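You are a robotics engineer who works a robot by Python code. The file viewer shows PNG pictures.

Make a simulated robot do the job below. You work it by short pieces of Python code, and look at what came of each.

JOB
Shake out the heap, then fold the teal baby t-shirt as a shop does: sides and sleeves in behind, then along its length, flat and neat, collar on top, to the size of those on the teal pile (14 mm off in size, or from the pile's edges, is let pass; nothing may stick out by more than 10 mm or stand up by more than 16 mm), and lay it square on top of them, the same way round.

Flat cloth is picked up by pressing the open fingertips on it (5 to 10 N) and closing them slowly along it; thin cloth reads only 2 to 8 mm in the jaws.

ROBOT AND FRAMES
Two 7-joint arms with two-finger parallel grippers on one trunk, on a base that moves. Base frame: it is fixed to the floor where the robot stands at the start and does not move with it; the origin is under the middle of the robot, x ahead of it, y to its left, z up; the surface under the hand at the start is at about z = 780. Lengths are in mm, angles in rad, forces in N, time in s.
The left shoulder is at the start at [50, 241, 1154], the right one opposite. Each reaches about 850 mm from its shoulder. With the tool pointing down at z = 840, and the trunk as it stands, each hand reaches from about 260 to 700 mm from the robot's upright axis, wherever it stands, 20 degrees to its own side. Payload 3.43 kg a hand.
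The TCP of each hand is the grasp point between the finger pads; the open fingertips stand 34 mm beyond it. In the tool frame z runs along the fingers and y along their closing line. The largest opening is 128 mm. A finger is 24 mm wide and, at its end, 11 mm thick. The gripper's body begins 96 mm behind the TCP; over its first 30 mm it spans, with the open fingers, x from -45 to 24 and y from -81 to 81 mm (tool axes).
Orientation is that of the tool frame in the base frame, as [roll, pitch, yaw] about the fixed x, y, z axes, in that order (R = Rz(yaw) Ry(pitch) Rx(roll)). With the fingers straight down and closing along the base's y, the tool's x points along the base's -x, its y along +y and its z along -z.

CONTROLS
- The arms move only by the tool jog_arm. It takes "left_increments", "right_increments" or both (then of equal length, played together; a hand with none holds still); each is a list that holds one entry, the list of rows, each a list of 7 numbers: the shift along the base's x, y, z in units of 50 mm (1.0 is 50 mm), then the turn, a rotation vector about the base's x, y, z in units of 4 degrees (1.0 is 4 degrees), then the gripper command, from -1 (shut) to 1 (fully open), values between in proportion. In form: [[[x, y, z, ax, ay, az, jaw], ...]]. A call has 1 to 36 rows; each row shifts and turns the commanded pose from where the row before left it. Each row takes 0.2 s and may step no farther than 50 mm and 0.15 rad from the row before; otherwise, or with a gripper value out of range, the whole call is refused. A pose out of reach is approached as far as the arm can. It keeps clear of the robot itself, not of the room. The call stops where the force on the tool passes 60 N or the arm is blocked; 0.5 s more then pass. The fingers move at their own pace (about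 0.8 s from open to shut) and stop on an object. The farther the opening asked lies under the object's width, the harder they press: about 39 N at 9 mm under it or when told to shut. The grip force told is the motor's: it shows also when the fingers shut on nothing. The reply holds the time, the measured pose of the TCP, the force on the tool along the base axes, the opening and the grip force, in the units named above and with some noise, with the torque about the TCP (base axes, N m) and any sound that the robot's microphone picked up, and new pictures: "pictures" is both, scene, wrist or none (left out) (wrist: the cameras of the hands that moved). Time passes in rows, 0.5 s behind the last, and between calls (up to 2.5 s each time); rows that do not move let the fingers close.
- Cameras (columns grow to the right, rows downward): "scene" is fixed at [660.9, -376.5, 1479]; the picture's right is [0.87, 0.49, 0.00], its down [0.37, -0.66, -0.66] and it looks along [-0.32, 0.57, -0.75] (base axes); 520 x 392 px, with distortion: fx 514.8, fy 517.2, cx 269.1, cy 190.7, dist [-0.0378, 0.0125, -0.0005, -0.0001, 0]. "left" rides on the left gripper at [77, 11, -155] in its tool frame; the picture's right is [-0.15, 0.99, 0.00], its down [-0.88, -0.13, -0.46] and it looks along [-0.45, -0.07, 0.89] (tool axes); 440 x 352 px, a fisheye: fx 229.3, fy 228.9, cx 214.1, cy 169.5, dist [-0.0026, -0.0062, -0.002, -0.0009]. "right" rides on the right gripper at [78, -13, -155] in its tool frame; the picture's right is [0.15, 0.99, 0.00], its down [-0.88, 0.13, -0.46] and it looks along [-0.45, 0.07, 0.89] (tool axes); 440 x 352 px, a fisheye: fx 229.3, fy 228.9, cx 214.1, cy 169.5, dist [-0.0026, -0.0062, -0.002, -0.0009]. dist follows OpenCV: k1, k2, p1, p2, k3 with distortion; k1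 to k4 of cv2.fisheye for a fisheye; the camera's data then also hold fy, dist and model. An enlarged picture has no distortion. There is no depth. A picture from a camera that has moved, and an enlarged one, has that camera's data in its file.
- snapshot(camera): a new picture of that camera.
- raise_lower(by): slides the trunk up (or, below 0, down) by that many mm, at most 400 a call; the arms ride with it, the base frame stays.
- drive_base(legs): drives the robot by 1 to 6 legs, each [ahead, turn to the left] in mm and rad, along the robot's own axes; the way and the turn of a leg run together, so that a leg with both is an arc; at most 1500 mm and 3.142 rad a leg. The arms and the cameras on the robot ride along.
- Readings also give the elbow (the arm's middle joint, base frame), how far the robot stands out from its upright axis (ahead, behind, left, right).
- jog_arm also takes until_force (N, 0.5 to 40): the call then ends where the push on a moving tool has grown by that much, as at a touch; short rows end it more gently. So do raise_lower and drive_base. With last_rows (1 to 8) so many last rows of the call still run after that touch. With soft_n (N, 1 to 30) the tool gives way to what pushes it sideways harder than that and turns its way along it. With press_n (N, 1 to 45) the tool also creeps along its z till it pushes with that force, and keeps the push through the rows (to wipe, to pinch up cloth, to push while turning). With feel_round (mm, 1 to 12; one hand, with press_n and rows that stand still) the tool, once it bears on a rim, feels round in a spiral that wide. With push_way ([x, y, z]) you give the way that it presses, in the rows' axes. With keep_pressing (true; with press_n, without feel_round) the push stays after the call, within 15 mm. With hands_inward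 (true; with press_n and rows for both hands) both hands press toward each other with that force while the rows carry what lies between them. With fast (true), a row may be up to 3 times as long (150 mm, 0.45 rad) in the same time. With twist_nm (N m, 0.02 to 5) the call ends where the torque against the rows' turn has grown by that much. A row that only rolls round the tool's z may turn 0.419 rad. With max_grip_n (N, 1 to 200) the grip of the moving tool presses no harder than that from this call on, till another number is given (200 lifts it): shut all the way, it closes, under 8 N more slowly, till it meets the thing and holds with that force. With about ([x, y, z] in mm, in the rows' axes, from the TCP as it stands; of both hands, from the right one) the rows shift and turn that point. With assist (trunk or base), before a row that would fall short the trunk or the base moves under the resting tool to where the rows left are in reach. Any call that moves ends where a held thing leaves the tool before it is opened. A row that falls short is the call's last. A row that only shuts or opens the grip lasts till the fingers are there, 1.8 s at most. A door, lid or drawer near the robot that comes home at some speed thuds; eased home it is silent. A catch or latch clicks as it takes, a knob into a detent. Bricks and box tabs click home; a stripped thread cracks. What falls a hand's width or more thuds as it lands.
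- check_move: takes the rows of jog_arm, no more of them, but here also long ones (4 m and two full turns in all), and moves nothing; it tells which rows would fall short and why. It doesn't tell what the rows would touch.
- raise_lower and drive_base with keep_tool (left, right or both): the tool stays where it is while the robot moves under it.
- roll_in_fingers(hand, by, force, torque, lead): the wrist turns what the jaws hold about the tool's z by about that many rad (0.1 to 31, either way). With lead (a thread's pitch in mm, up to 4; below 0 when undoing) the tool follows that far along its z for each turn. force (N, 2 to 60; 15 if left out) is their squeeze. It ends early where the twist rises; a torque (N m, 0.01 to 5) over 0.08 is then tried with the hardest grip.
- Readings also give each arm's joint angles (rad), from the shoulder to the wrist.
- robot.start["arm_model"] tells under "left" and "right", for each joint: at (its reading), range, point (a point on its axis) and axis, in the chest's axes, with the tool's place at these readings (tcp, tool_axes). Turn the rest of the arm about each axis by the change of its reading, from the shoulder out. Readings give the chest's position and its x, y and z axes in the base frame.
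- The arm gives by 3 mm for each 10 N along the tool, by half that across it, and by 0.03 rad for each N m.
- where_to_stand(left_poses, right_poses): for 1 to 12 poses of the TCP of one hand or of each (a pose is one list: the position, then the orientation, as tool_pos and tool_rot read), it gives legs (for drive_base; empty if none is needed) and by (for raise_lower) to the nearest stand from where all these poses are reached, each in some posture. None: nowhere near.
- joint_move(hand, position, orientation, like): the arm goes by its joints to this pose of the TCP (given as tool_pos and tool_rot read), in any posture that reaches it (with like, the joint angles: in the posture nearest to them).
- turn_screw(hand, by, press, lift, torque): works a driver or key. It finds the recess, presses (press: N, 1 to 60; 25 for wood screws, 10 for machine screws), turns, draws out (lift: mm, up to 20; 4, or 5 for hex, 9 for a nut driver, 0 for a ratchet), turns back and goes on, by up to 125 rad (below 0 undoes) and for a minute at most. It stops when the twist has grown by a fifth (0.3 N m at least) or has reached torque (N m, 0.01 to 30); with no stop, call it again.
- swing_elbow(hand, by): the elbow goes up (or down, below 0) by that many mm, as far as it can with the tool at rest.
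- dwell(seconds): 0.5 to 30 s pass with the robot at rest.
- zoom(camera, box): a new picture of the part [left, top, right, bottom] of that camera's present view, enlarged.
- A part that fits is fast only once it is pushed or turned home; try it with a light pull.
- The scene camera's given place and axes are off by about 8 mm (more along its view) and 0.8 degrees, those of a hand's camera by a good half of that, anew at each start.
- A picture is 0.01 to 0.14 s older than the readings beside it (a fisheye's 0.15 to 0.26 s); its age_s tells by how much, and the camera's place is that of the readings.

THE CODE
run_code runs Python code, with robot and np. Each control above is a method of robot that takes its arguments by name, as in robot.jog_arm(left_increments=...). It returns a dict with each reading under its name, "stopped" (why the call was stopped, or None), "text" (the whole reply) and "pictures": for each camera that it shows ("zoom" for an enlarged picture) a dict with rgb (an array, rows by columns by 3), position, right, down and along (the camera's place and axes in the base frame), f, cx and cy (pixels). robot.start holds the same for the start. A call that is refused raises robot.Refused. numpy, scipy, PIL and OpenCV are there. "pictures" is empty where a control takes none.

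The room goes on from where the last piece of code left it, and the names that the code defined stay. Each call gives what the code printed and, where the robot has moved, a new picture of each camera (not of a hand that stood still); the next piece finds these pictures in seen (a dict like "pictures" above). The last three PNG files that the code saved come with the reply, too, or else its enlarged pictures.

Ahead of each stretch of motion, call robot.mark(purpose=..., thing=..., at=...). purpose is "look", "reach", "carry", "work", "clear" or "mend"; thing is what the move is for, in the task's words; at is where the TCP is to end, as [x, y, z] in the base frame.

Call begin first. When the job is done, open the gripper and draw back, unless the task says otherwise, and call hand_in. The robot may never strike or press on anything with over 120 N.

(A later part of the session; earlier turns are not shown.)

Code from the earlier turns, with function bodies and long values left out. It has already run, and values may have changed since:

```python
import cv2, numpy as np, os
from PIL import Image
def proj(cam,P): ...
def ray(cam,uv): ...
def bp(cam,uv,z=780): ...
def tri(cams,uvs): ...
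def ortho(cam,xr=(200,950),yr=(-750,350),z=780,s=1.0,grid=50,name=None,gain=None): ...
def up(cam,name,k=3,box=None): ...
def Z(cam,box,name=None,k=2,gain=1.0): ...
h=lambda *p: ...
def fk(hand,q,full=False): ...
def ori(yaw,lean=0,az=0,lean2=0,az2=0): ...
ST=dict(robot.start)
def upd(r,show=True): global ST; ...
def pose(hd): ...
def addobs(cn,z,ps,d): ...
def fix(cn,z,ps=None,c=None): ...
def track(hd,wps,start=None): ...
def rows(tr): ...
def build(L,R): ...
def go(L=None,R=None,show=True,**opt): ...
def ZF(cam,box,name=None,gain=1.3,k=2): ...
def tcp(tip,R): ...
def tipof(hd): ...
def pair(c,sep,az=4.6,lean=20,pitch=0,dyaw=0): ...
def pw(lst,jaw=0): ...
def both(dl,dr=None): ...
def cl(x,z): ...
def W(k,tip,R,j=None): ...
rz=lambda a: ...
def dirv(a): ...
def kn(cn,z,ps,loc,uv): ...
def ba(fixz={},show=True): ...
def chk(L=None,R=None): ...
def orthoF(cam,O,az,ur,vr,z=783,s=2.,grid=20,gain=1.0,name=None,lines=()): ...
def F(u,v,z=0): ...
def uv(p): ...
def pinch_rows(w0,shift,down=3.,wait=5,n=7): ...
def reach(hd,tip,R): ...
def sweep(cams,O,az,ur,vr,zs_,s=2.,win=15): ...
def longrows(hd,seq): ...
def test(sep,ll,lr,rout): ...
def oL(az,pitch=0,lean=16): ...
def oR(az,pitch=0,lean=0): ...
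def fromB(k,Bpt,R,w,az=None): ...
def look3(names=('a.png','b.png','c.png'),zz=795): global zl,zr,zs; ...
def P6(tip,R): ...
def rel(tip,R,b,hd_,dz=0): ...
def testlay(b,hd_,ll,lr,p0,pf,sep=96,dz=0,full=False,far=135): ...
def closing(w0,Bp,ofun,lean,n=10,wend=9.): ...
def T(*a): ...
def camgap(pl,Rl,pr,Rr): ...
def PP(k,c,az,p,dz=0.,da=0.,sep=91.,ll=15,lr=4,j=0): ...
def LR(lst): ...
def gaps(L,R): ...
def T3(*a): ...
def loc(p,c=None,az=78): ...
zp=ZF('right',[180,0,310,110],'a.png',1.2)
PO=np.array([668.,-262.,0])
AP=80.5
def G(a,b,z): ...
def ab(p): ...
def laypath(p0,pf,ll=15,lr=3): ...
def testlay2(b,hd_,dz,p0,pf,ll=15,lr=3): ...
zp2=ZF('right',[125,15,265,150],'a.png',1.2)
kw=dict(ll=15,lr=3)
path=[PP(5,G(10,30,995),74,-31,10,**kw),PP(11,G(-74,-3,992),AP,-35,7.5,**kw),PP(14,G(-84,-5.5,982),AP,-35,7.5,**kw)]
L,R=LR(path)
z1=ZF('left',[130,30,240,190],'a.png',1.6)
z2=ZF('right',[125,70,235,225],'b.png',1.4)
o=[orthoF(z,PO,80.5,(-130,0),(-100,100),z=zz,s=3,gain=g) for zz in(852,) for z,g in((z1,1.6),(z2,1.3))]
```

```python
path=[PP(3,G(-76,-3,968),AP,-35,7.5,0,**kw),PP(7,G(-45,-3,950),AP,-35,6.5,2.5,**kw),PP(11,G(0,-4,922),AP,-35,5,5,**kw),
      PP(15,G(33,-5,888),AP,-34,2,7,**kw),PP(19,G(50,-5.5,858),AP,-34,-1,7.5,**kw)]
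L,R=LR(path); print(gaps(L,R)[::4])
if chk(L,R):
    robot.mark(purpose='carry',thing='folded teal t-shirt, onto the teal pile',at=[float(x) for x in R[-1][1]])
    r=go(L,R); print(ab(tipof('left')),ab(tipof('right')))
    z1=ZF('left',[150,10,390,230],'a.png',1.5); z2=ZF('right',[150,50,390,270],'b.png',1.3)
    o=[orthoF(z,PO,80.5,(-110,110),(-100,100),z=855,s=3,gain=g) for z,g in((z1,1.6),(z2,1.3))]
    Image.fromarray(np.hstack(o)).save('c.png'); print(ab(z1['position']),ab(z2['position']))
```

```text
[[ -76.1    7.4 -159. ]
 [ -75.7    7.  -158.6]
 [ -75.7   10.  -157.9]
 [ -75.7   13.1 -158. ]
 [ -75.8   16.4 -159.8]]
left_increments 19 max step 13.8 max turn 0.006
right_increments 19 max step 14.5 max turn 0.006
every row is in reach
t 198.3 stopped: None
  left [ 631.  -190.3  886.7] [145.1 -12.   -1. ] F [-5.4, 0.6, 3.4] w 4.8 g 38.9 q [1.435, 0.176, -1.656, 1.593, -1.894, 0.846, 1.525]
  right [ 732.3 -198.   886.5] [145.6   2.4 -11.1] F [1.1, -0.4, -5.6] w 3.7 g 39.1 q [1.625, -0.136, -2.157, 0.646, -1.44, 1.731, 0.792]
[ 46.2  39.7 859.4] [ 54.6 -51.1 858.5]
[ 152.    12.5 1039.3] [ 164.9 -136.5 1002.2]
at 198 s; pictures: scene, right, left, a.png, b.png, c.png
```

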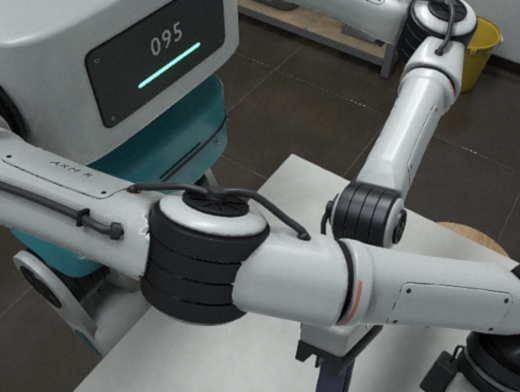

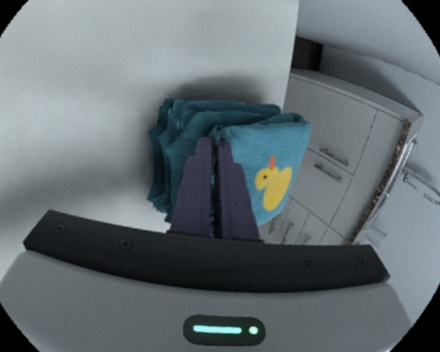

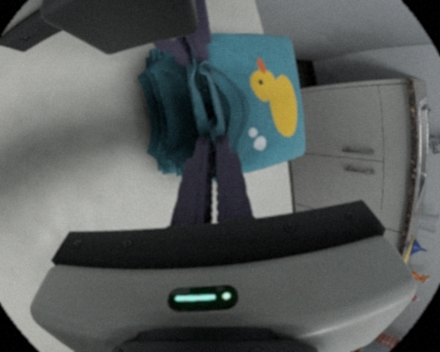

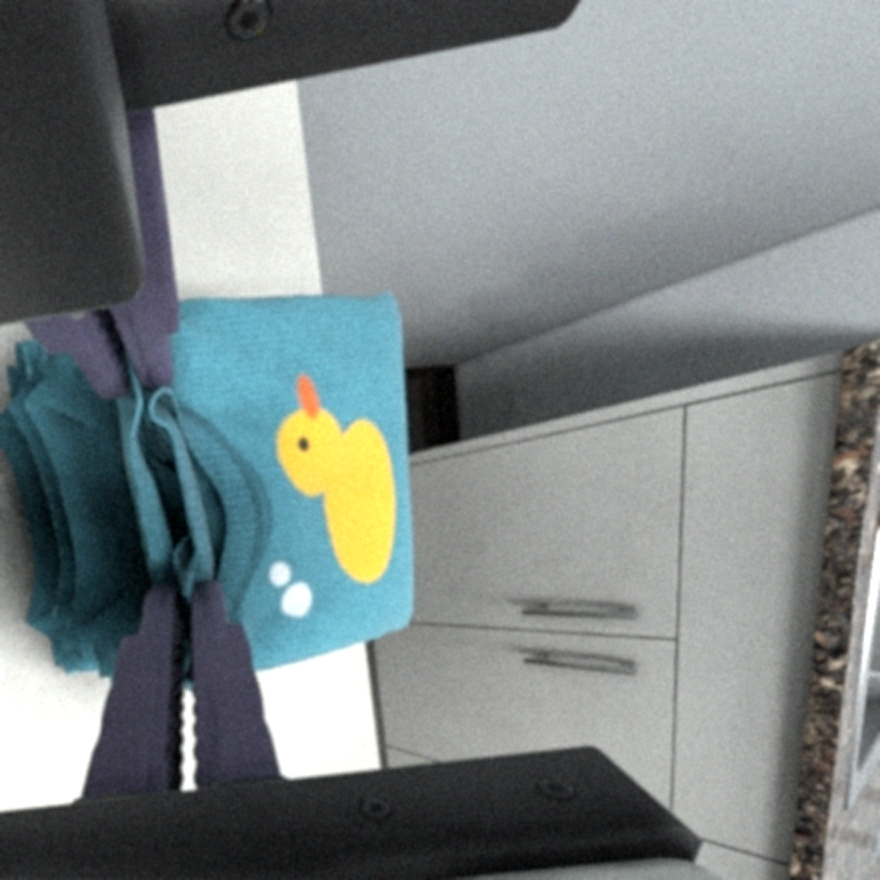

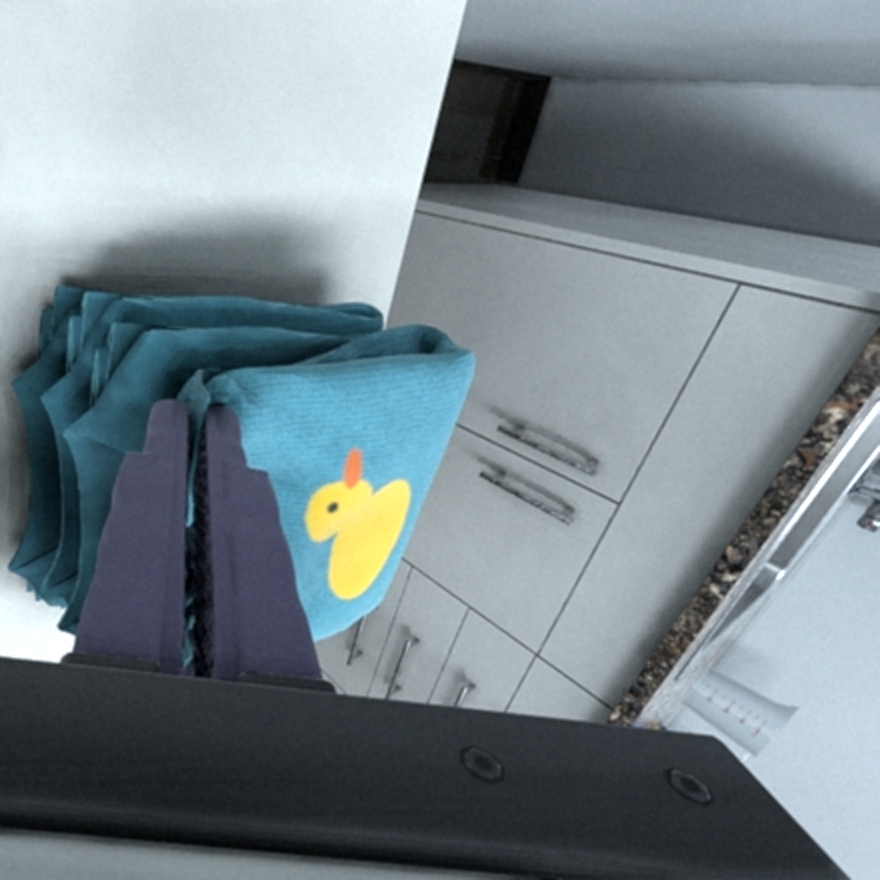

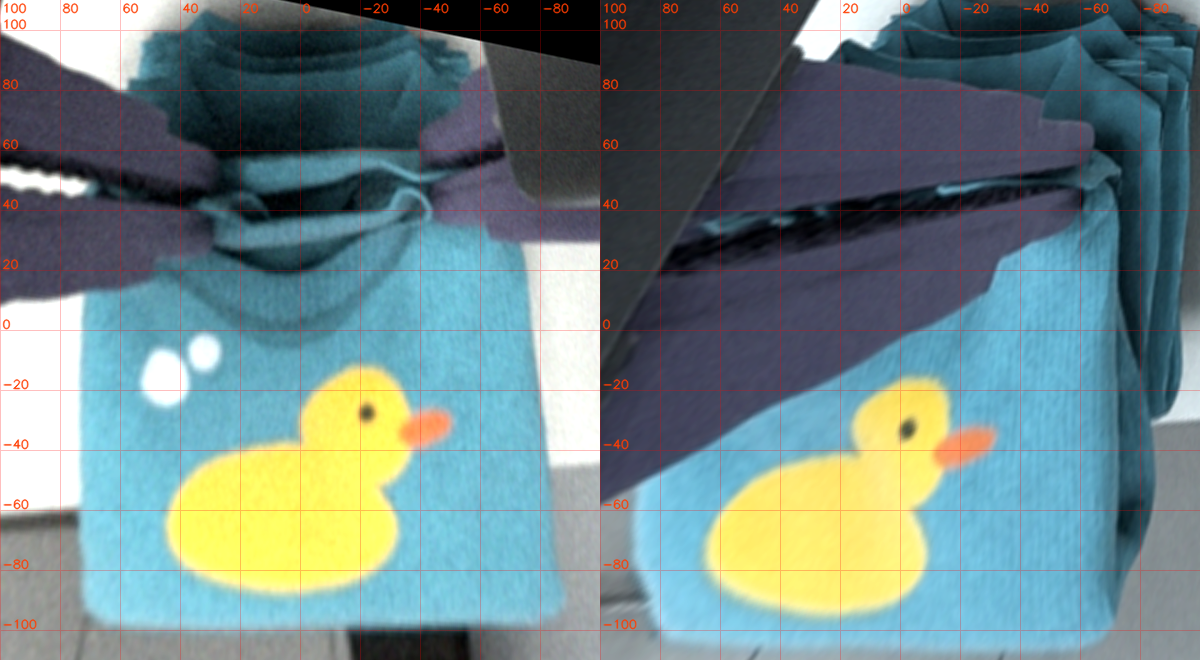

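```python
print(ab(tipof('left')),ab(tipof('right')),ST['t'])
def TP(n_,*a):
    p,e=T3(*a); print(n_,ab(p),e); return p
TP('eye',(z1,(303,444)),(z2,(333,507)))
TP('beak tip',(z1,(304,375)),(z2,(354,449)))
TP('duck breast',(z1,(362,420)),(z2,(399,480)))
TP('duck tail',(z1,(368,583)),(z2,(344,599)))
TP('R fold corner',(z1,(393,295)),(z2,(472,355)))
TP('L fold corner',(z1,(410,622)),(z2,(378,605)))
z1=ZF('left',[185,20,320,185],'a.png',1.5); z2=ZF('right',[185,85,320,230],'b.png',1.3)
zs_=np.arange(845,895,1.5)
Hh,sc=sweep([z1,z2],PO,AP,(-90,50),(-80,80),zs_,s=2.,win=12)
for a_ in range(30,-81,-10):
    print(a_,[ (int(Hh[int((50-a_)*2),int((80-b_)*2)]) if sc[int((50-a_)*2),int((80-b_)*2)]>0.35 else None) for b_ in range(60,-71,-20)])
o=[orthoF(z,PO,80.5,(-110,110),(-100,100),z=872,s=3,gain=g) for z,g in((z1,1.6),(z2,1.3))]
Image.fromarray(np.hstack(o)).save('c.png')
```

```text
[ 46.2  39.7 859.4] [ 54.6 -51.1 858.5] 198.3
eye [ -9.9 -18.8 872.9] [0.3 0.3]
beak tip [-12.8 -44.  872.7] [0.8 0.8]
duck breast [-41.6 -27.  876.4] [0.2 0.2]
duck tail [-43.2  41.9 871.2] [1.3 1.3]
R fold corner [-68.6 -77.6 872.5] [0.6 0.6]
L fold corner [-86.3  68.1 862.6] [0.6 0.6]
30 [None, None, None, 851, 854, None, None]
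20 [None, None, None, None, None, None, None]
10 [None, None, None, None, 851, None, None]
0 [None, None, None, 872, 873, 872, None]
-10 [None, None, 879, 870, 873, 873, None]
-20 [None, None, 869, 869, 873, 876, None]
-30 [None, 870, 863, 867, 875, 876, None]
-40 [None, 872, 861, 851, 876, 876, None]
-50 [None, 872, 872, 873, 876, 878, None]
-60 [867, 872, 872, 872, 875, 875, 875]
-70 [866, None, 870, 870, 872, 873, 873]
-80 [866, 867, 869, 870, 872, None, 873]
at 198 s; pictures: a.png, b.png, c.png
```

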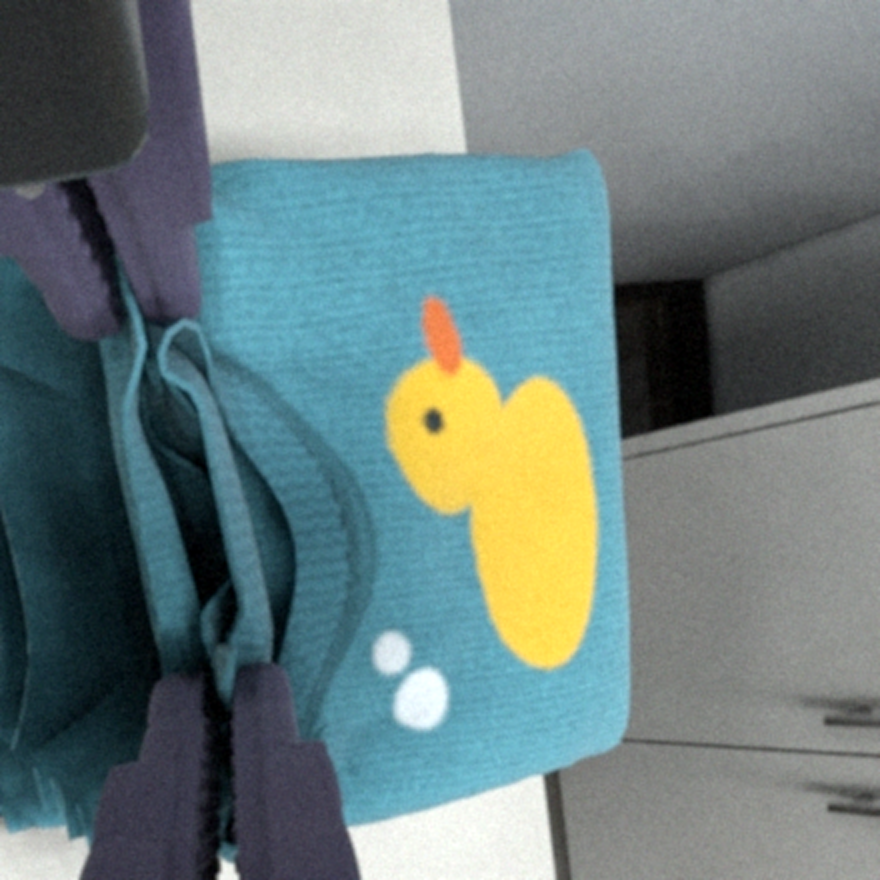

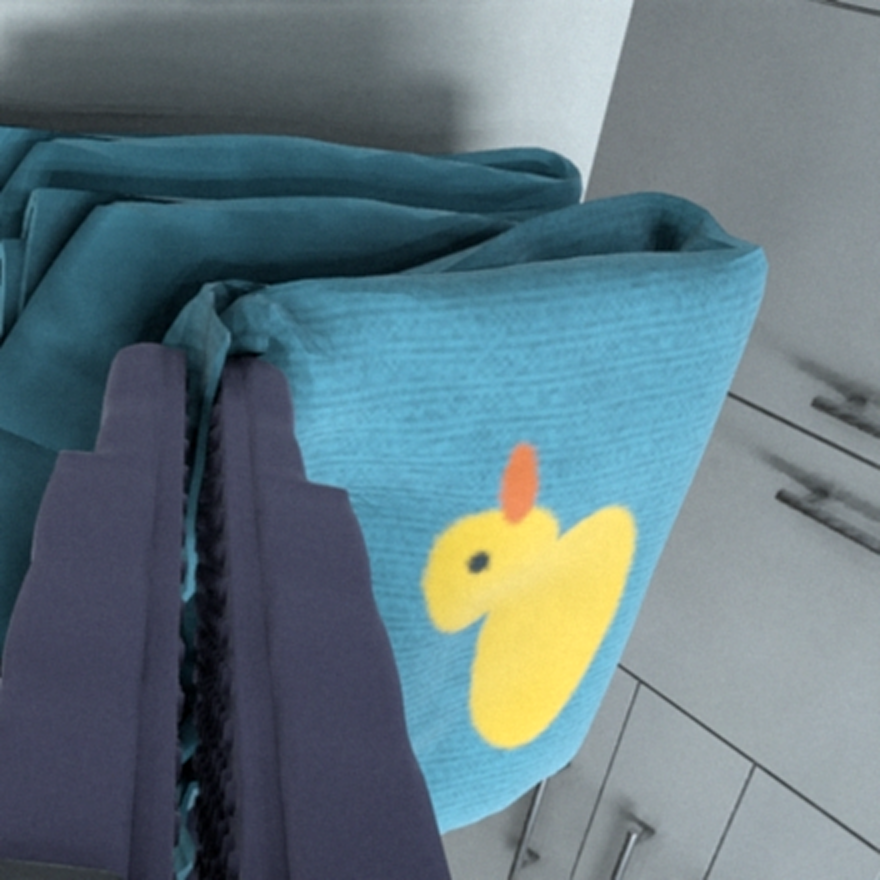

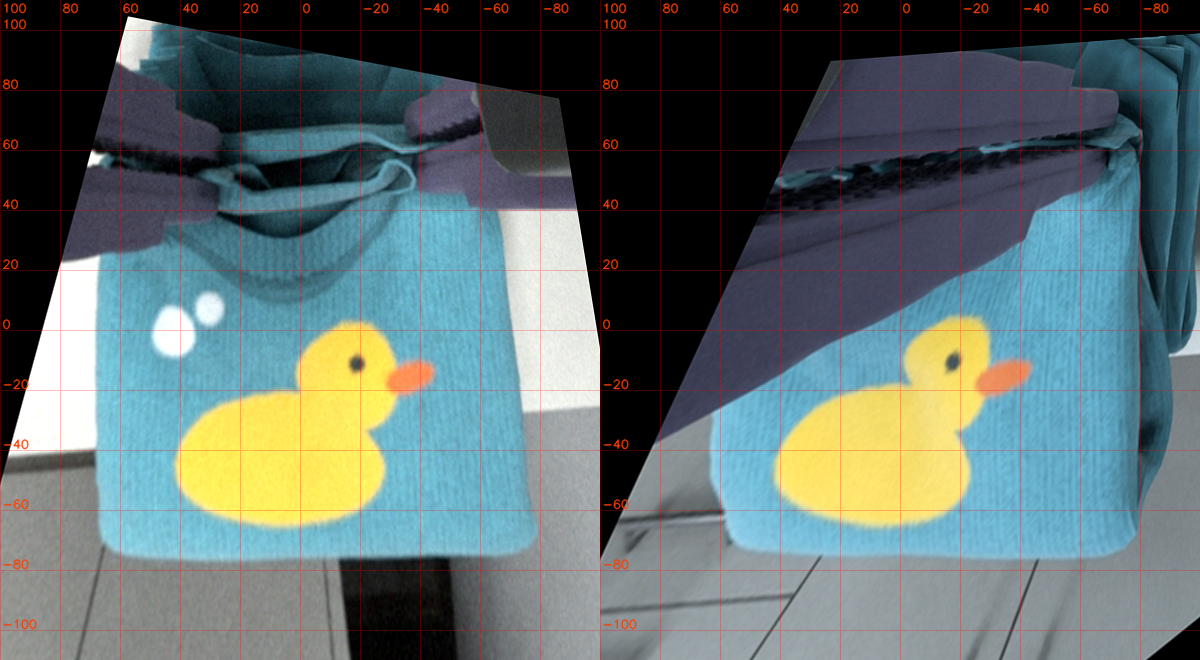

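```python
path=[PP(6,G(59.5,-3.5,849),AP,-33,-2,7.5,**kw)]
L,R=LR(path)
if chk(L,R):
    robot.mark(purpose='carry',thing='folded teal t-shirt, square on the teal pile',at=[float(x) for x in R[-1][1]])
    r=go(L,R); print(ab(tipof('left')),ab(tipof('right')))
    z1=ZF('left',[140,20,320,200],'a.png',1.5); z2=ZF('right',[140,70,320,240],'b.png',1.3)
    o=[orthoF(z,PO,80.5,(-110,110),(-100,100),z=870,s=3,gain=g) for z,g in((z1,1.6),(z2,1.3))]
    Image.fromarray(np.hstack(o)).save('c.png'); print(ab(z1['position']),ab(z2['position']))
```

```text
left_increments 6 max step 3.2 max turn 0.005
right_increments 6 max step 3.1 max turn 0.006
every row is in reach
t 200.2 stopped: None
  left [ 629.5 -181.6  880.4] [145.3 -12.9  -1.1] F [-5.1, -1.7, 8.3] w 5.1 g 38.9 q [1.424, 0.202, -1.67, 1.627, -1.932, 0.838, 1.545]
  right [ 730.9 -191.8  879.5] [146.5   2.3 -10.9] F [-0.1, -2.3, 1.1] w 4.2 g 39.4 q [1.614, -0.14, -2.15, 0.649, -1.44, 1.716, 0.803]
[ 54.7  42.2 853.2] [ 60.9 -48.9 851.2]
[ 159.6   17.9 1033.9] [ 169.5 -133.6  996.5]
at 200 s; pictures: scene, right, left, a.png, b.png, c.png
```

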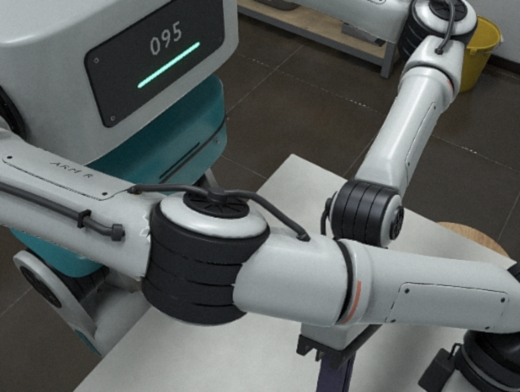

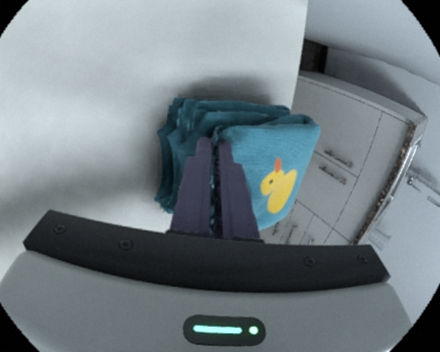

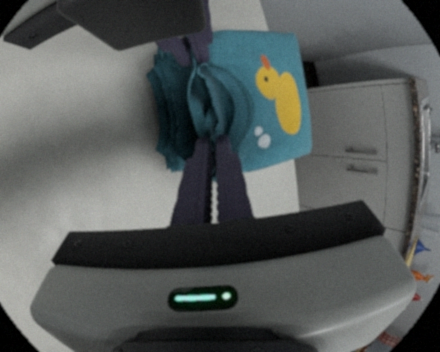

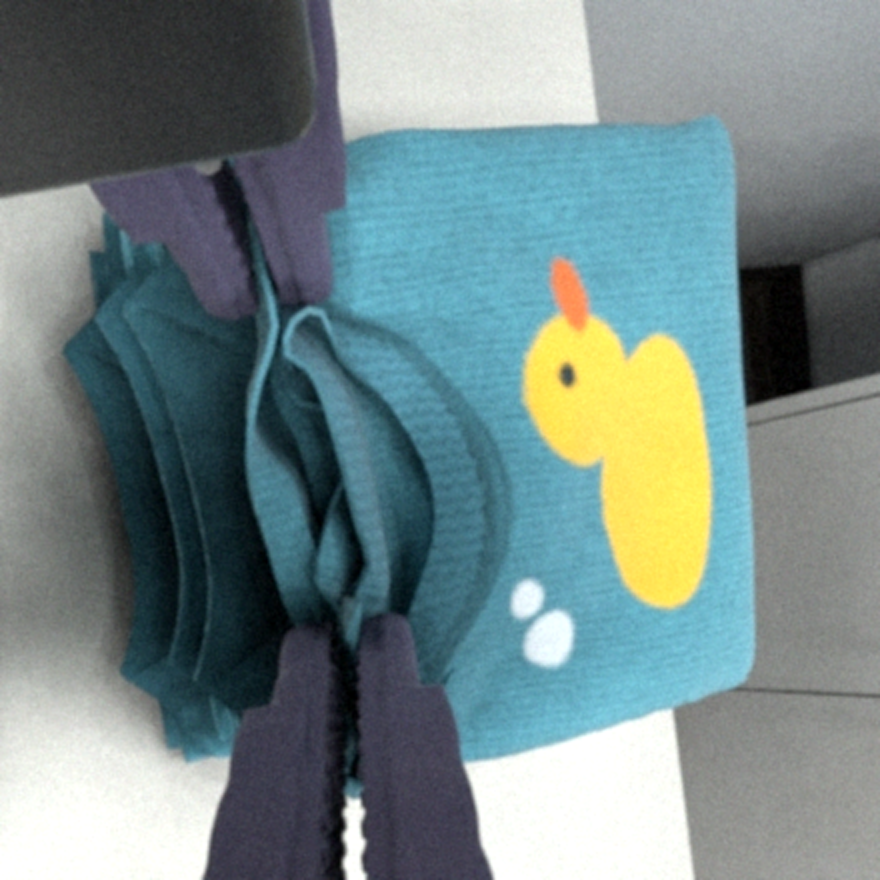

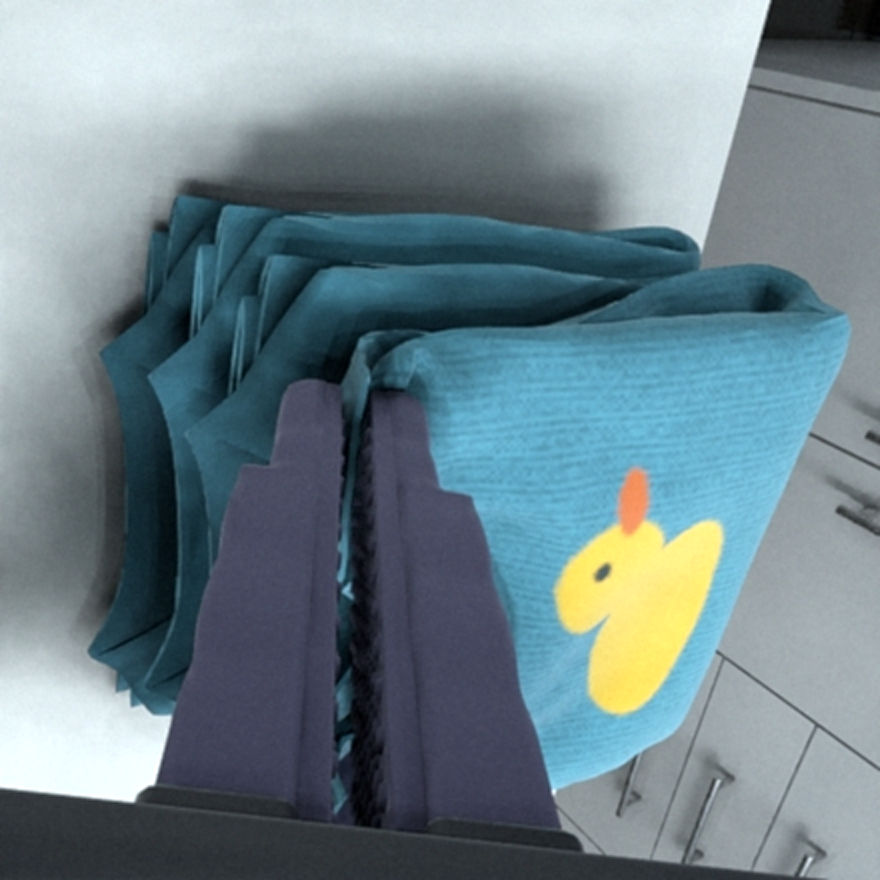

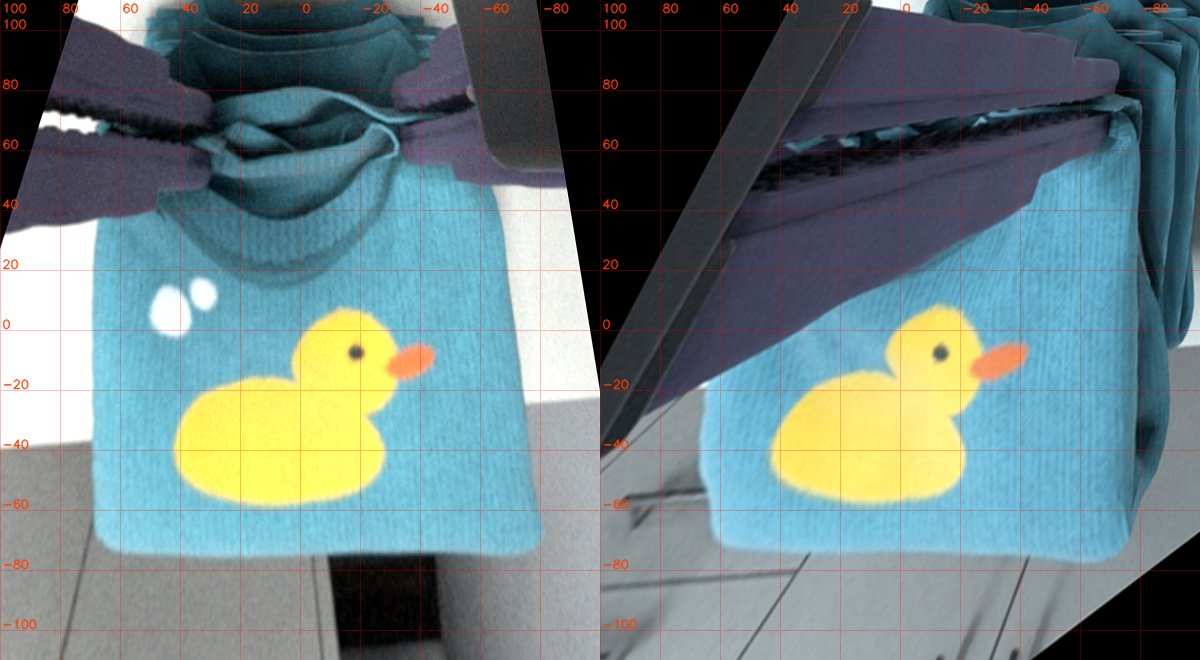

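```python
def fromA(k,Apt,R,w,j=None):
    """pad edge of the finger on the fold's side (pile frame) at Apt"""
    y=R[:,1]; y=y if y@dirv(AP)>0 else -y
    return W(k,np.array(Apt)+y*w/2,R,w if j is None else j)
def rel_path(of,lean,a0,b0,zB):
    s=lambda p: np.sin(np.radians(p))
    return [fromA(1,G(a0+0.5,b0,zB+5*s(33)),of(AP,-33,lean),5,11),
            fromA(3,G(a0+1,b0,zB+16*s(33)),of(AP,-33,lean),16,21),
            fromA(5,G(a0+2,b0,zB+26*s(33)),of(AP,-33,lean),26,26),
            fromA(9,G(a0+17,b0,zB+25*s(29)),of(AP,-29,lean),25,26),
            fromA(13,G(min(a0+35,91),b0,zB+24*s(24)),of(AP,-24,lean),26,26),
            fromA(17,G(min(a0+46,102),b0,zB+40),of(AP,-20,lean),26,26)]
L=rel_path(oL,15,52.6,42.2,852.6); R=rel_path(oR,3,59.1,-48.9,851.0)
print(gaps(L,R)[::4])
if chk(L,R):
    robot.mark(purpose='clear',thing='folded teal t-shirt on the pile',at=[float(x) for x in R[-1][1]])
    r=go(L,R); print(ab(tipof('left')),ab(tipof('right')))
    z1=ZF('left',[170,20,350,200],'a.png',1.5); z2=ZF('right',[170,70,350,240],'b.png',1.3)
    o=[orthoF(z,PO,80.5,(-110,110),(-100,100),z=866,s=3,gain=g) for z,g in((z1,1.6),(z2,1.3))]
    Image.fromarray(np.hstack(o)).save('c.png'); print(ab(z1['position']),ab(z2['position']))
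```

```text
[[ -76.3   16.4 -163.6]
 [ -76.    17.3 -162.6]
 [ -76.    17.6 -162.8]
 [ -76.1   15.3 -164.5]
 [ -76.2   14.7 -165.1]]
left_increments 17 max step 11.4 max turn 0.023
right_increments 17 max step 11.4 max turn 0.023
every row is in reach
t 204.0 stopped: None
  left [ 638.  -132.8  915.7] [160.  -14.1  -4.4] F [-4.2, 1.0, 2.0] w 26.0 g 0.0 q [1.592, 0.201, -1.672, 1.653, -1.778, 1.103, 1.494]
  right [ 739.7 -144.5  915.3] [160.8   3.1 -10.5] F [1.0, 2.0, -7.2] w 26.0 g 0.1 q [1.695, -0.084, -2.005, 0.709, -1.34, 1.663, 0.806]
[111.6  42.1 884.7] [116.6 -49.4 883.2]
[ 168.6   16.3 1085.5] [ 185.9 -135.8 1049.9]
at 204 s; pictures: scene, right, left, a.png, b.png, c.png
```

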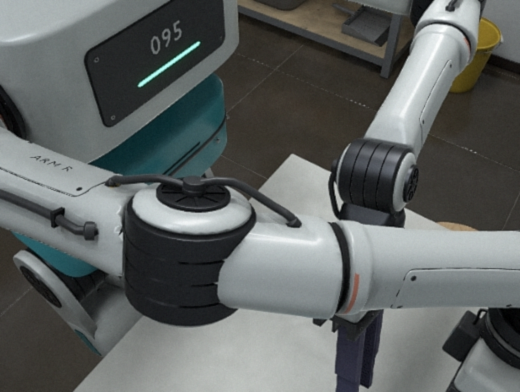

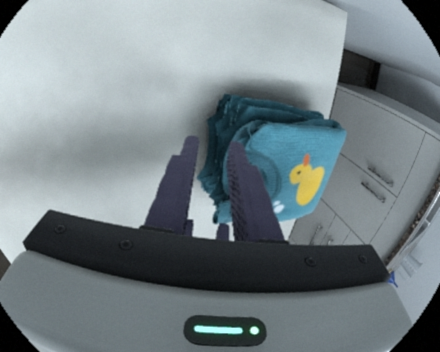

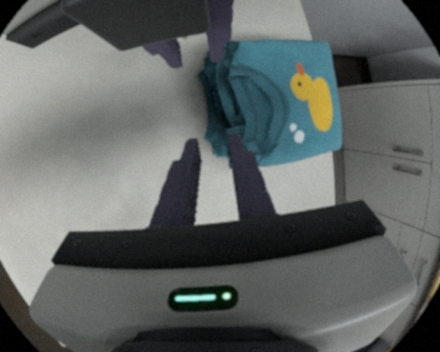

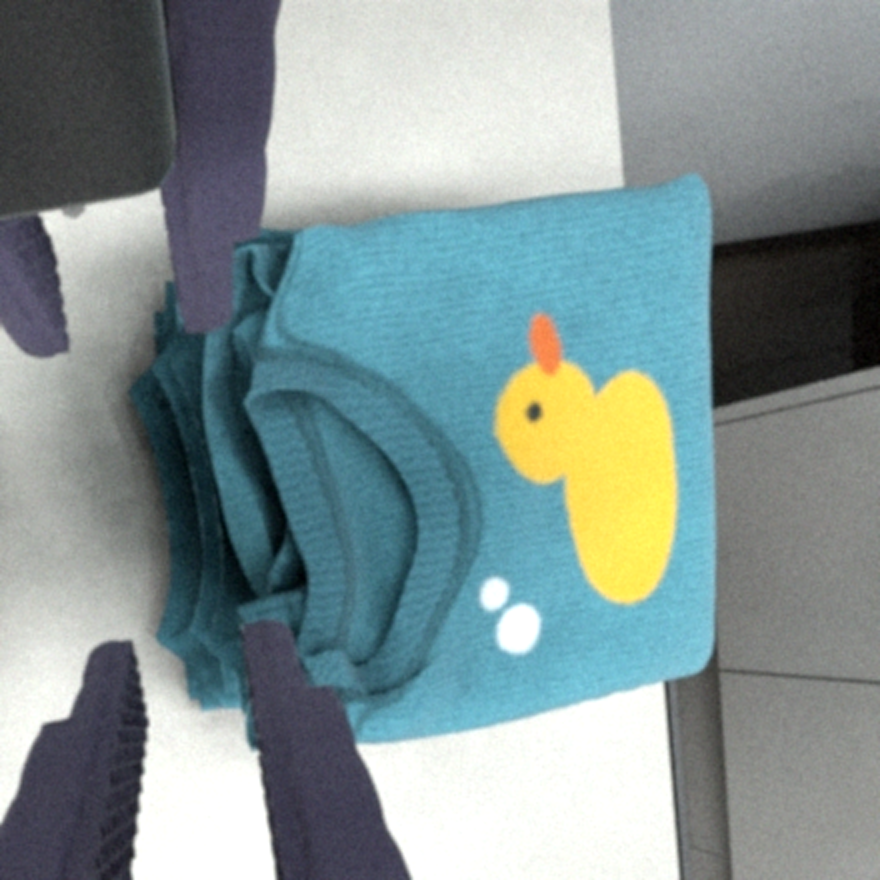

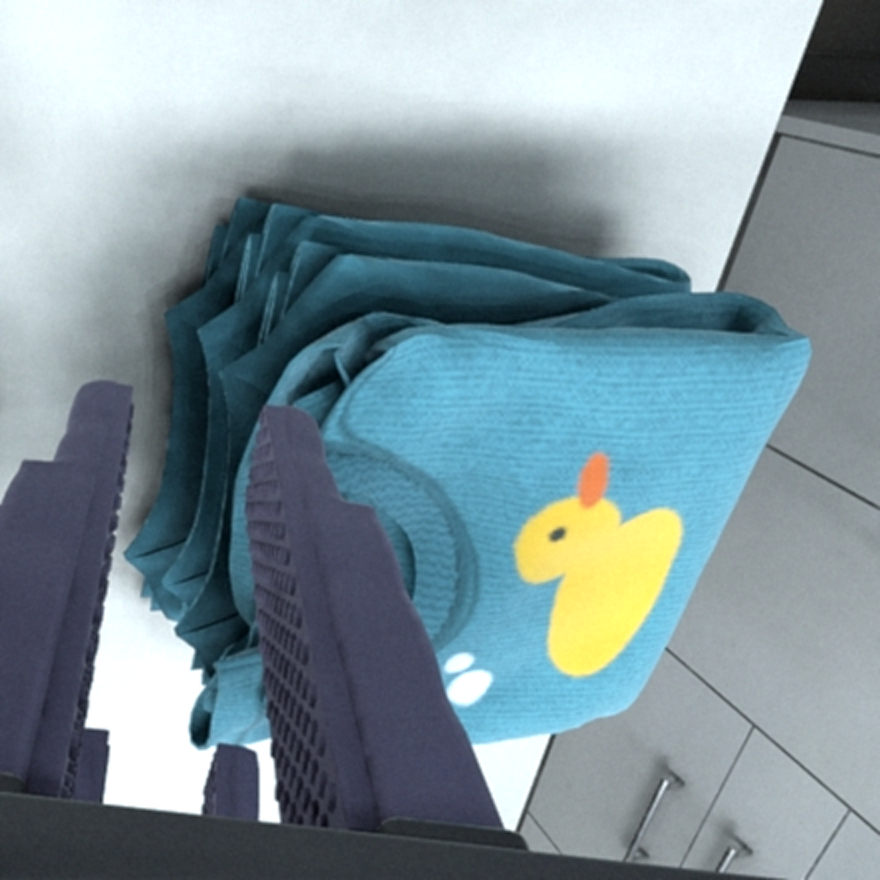

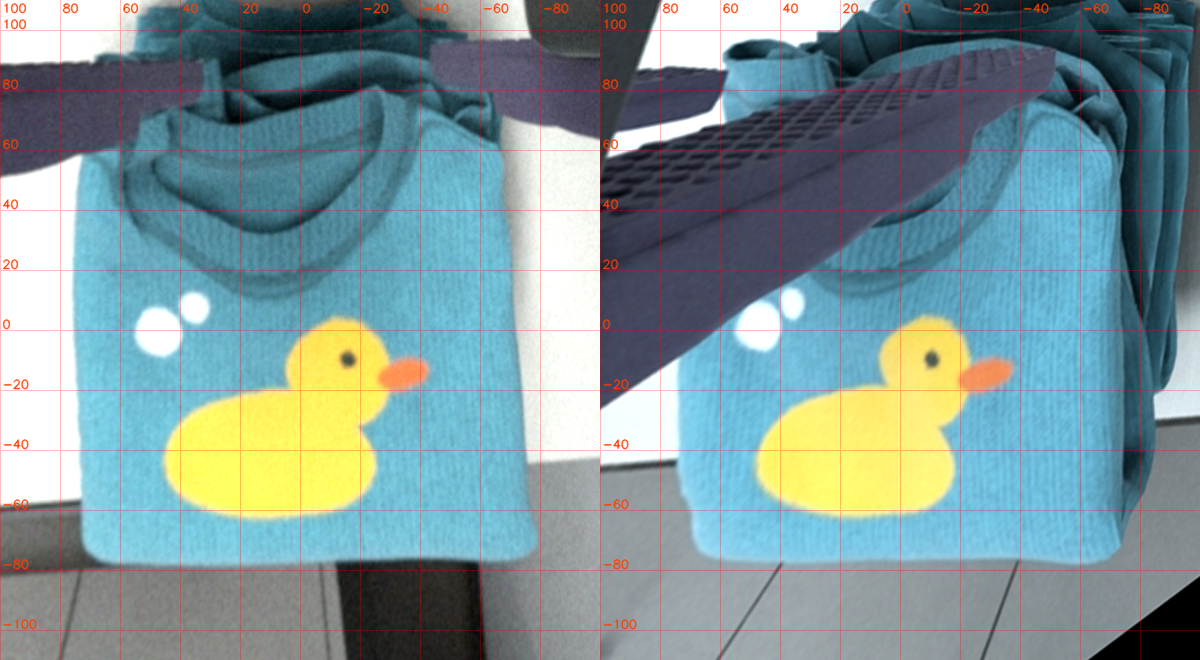

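```python
y1=ZF('left',[195,95,285,185],'a.png',1.8); y2=ZF('right',[190,160,280,240],'b.png',1.4); y3=ZF('left',[195,35,285,125],'c.png',1.8)
```

```text
at 204 s; pictures: a.png, b.png, c.png
```

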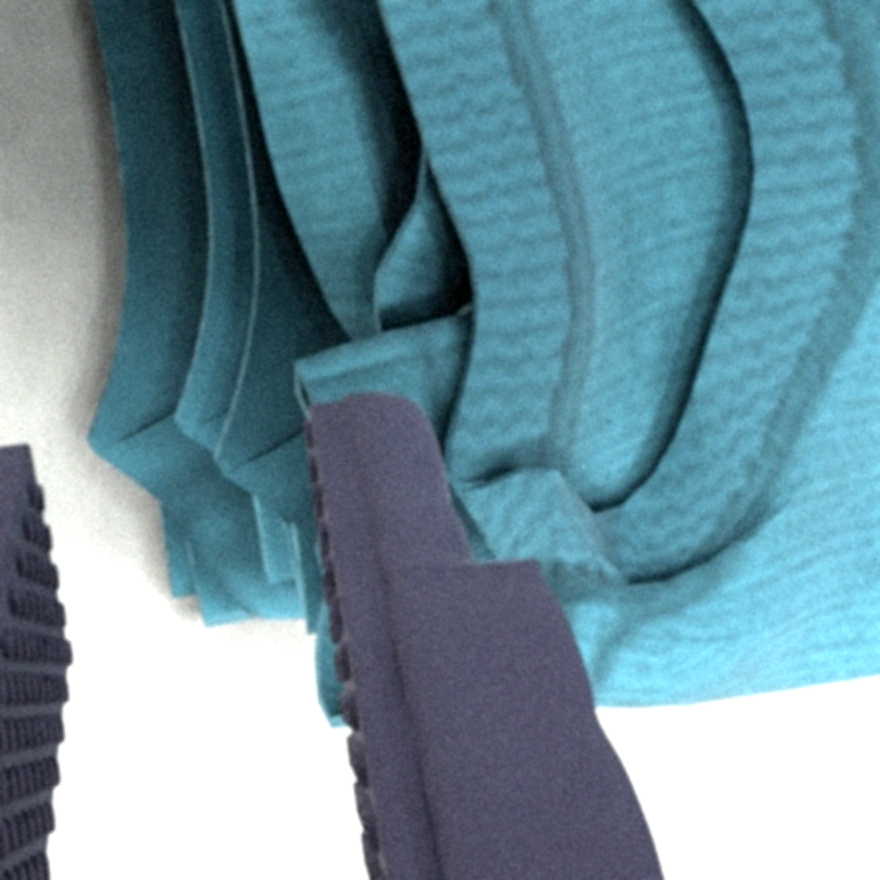

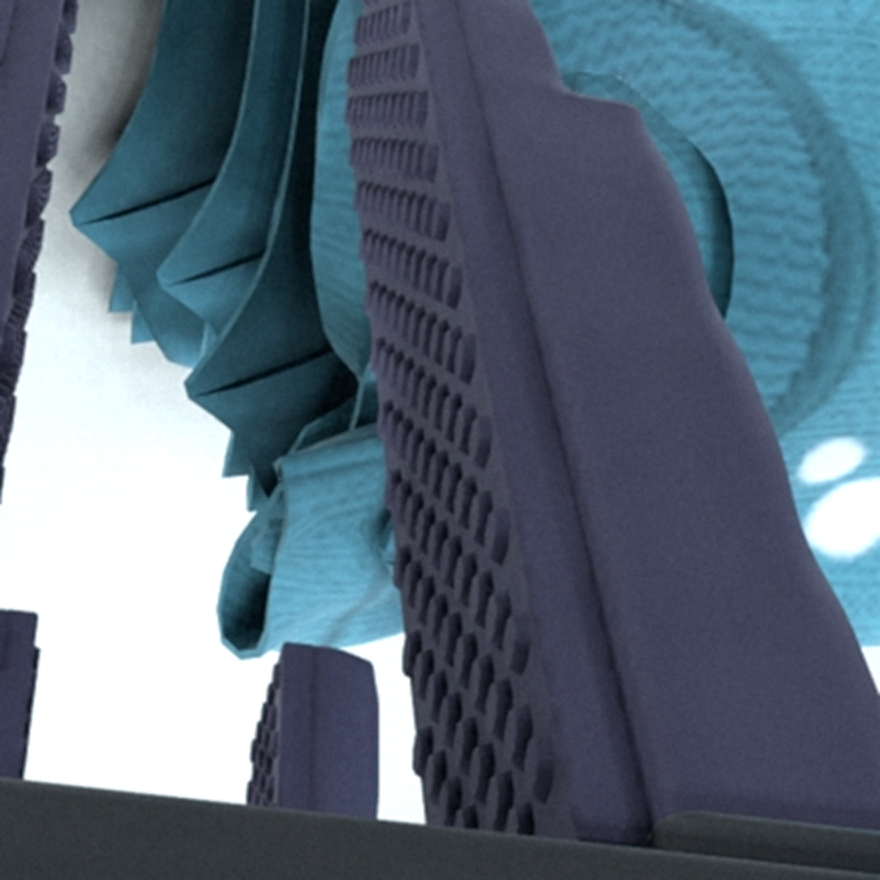

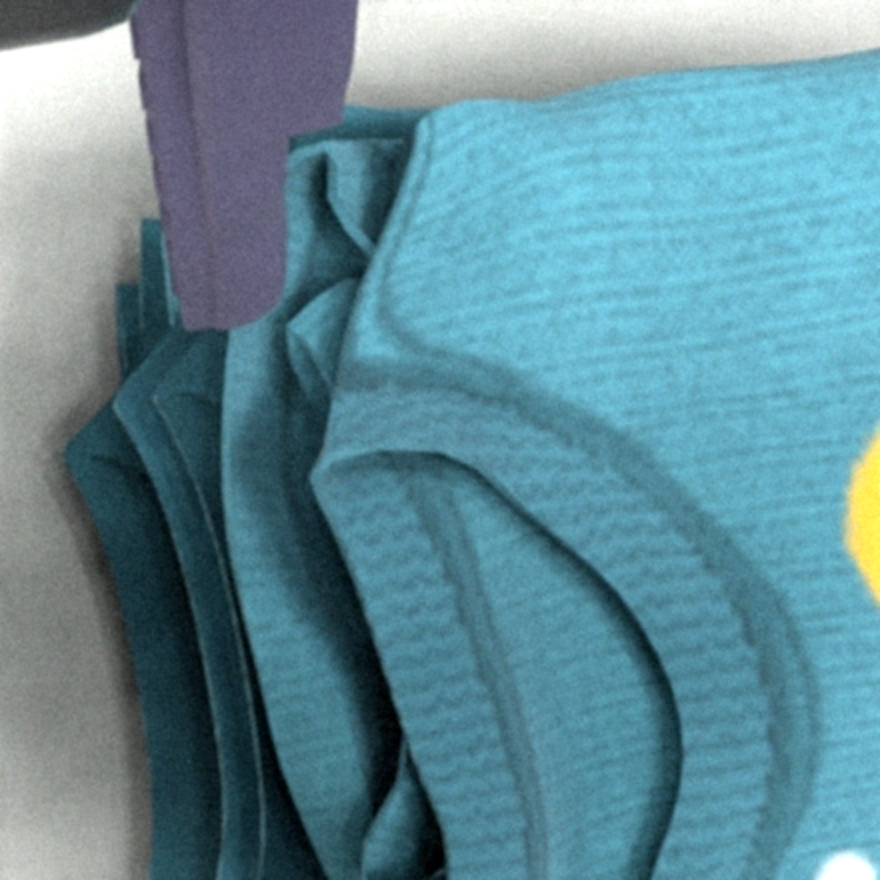

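```python
L=[W(4,G(105,70,905),oL(AP,-14,15),26),W(9,G(60,125,905),oL(AP,-5,12),26)]
R=[W(4,G(120,-49,897),oR(AP,-12,3),26),W(9,G(122,-49,905),oR(AP,-2,3),26)]
print(gaps(L,R)[::3])
def lookP(zz=866,bl=[90,0,320,190],br=[190,70,370,250]):
    global z1,z2
    z1=ZF('left',bl,'a.png',1.5); z2=ZF('right',br,'b.png',1.3)
    o=[orthoF(z,PO,80.5,(-110,110),(-100,100),z=zz,s=3,gain=g,lines=PL) for z,g in((z1,1.6),(z2,1.3))]
    Image.fromarray(np.hstack(o)).save('c.png'); print(ab(z1['position']),ab(z2['position']))
PL=[((-83,70),(86,70)),((86,70),(86,-78)),((86,-78),(-83,-78)),((-83,-78),(-83,70))]
if chk(L,R):
    robot.mark(purpose='clear',thing='folded teal t-shirt on the pile',at=[float(x) for x in L[-1][1]])
    r=go(L,R); lookP()
```

```text
[[ -77.3   15.4 -164.2]
 [ -95.7   18.7 -168.9]
 [-125.3   36.1 -161.5]
 [-148.2   62.4 -157.5]]
left_increments 9 max step 19.6 max turn 0.043
right_increments 9 max step 5.0 max turn 0.046
every row is in reach
t 206.2 stopped: None
  left [ 548.5 -178.   938.1] [175.3 -11.9  -8.3] F [-4.8, 0.9, 2.1] w 26.0 g 0.1 q [1.712, -0.143, -1.658, 1.553, -1.644, 1.401, 1.662]
  right [ 738.7 -149.5  939. ] [177.9   3.   -9.6] F [1.7, 2.2, -4.8] w 26.0 g 0.0 q [1.77, 0.18, -1.913, 0.99, -1.222, 1.492, 0.815]
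[  64.8   88.  1112. ] [ 138.7 -135.  1084.9]
at 206 s; pictures: scene, right, left, a.png, b.png, c.png
```

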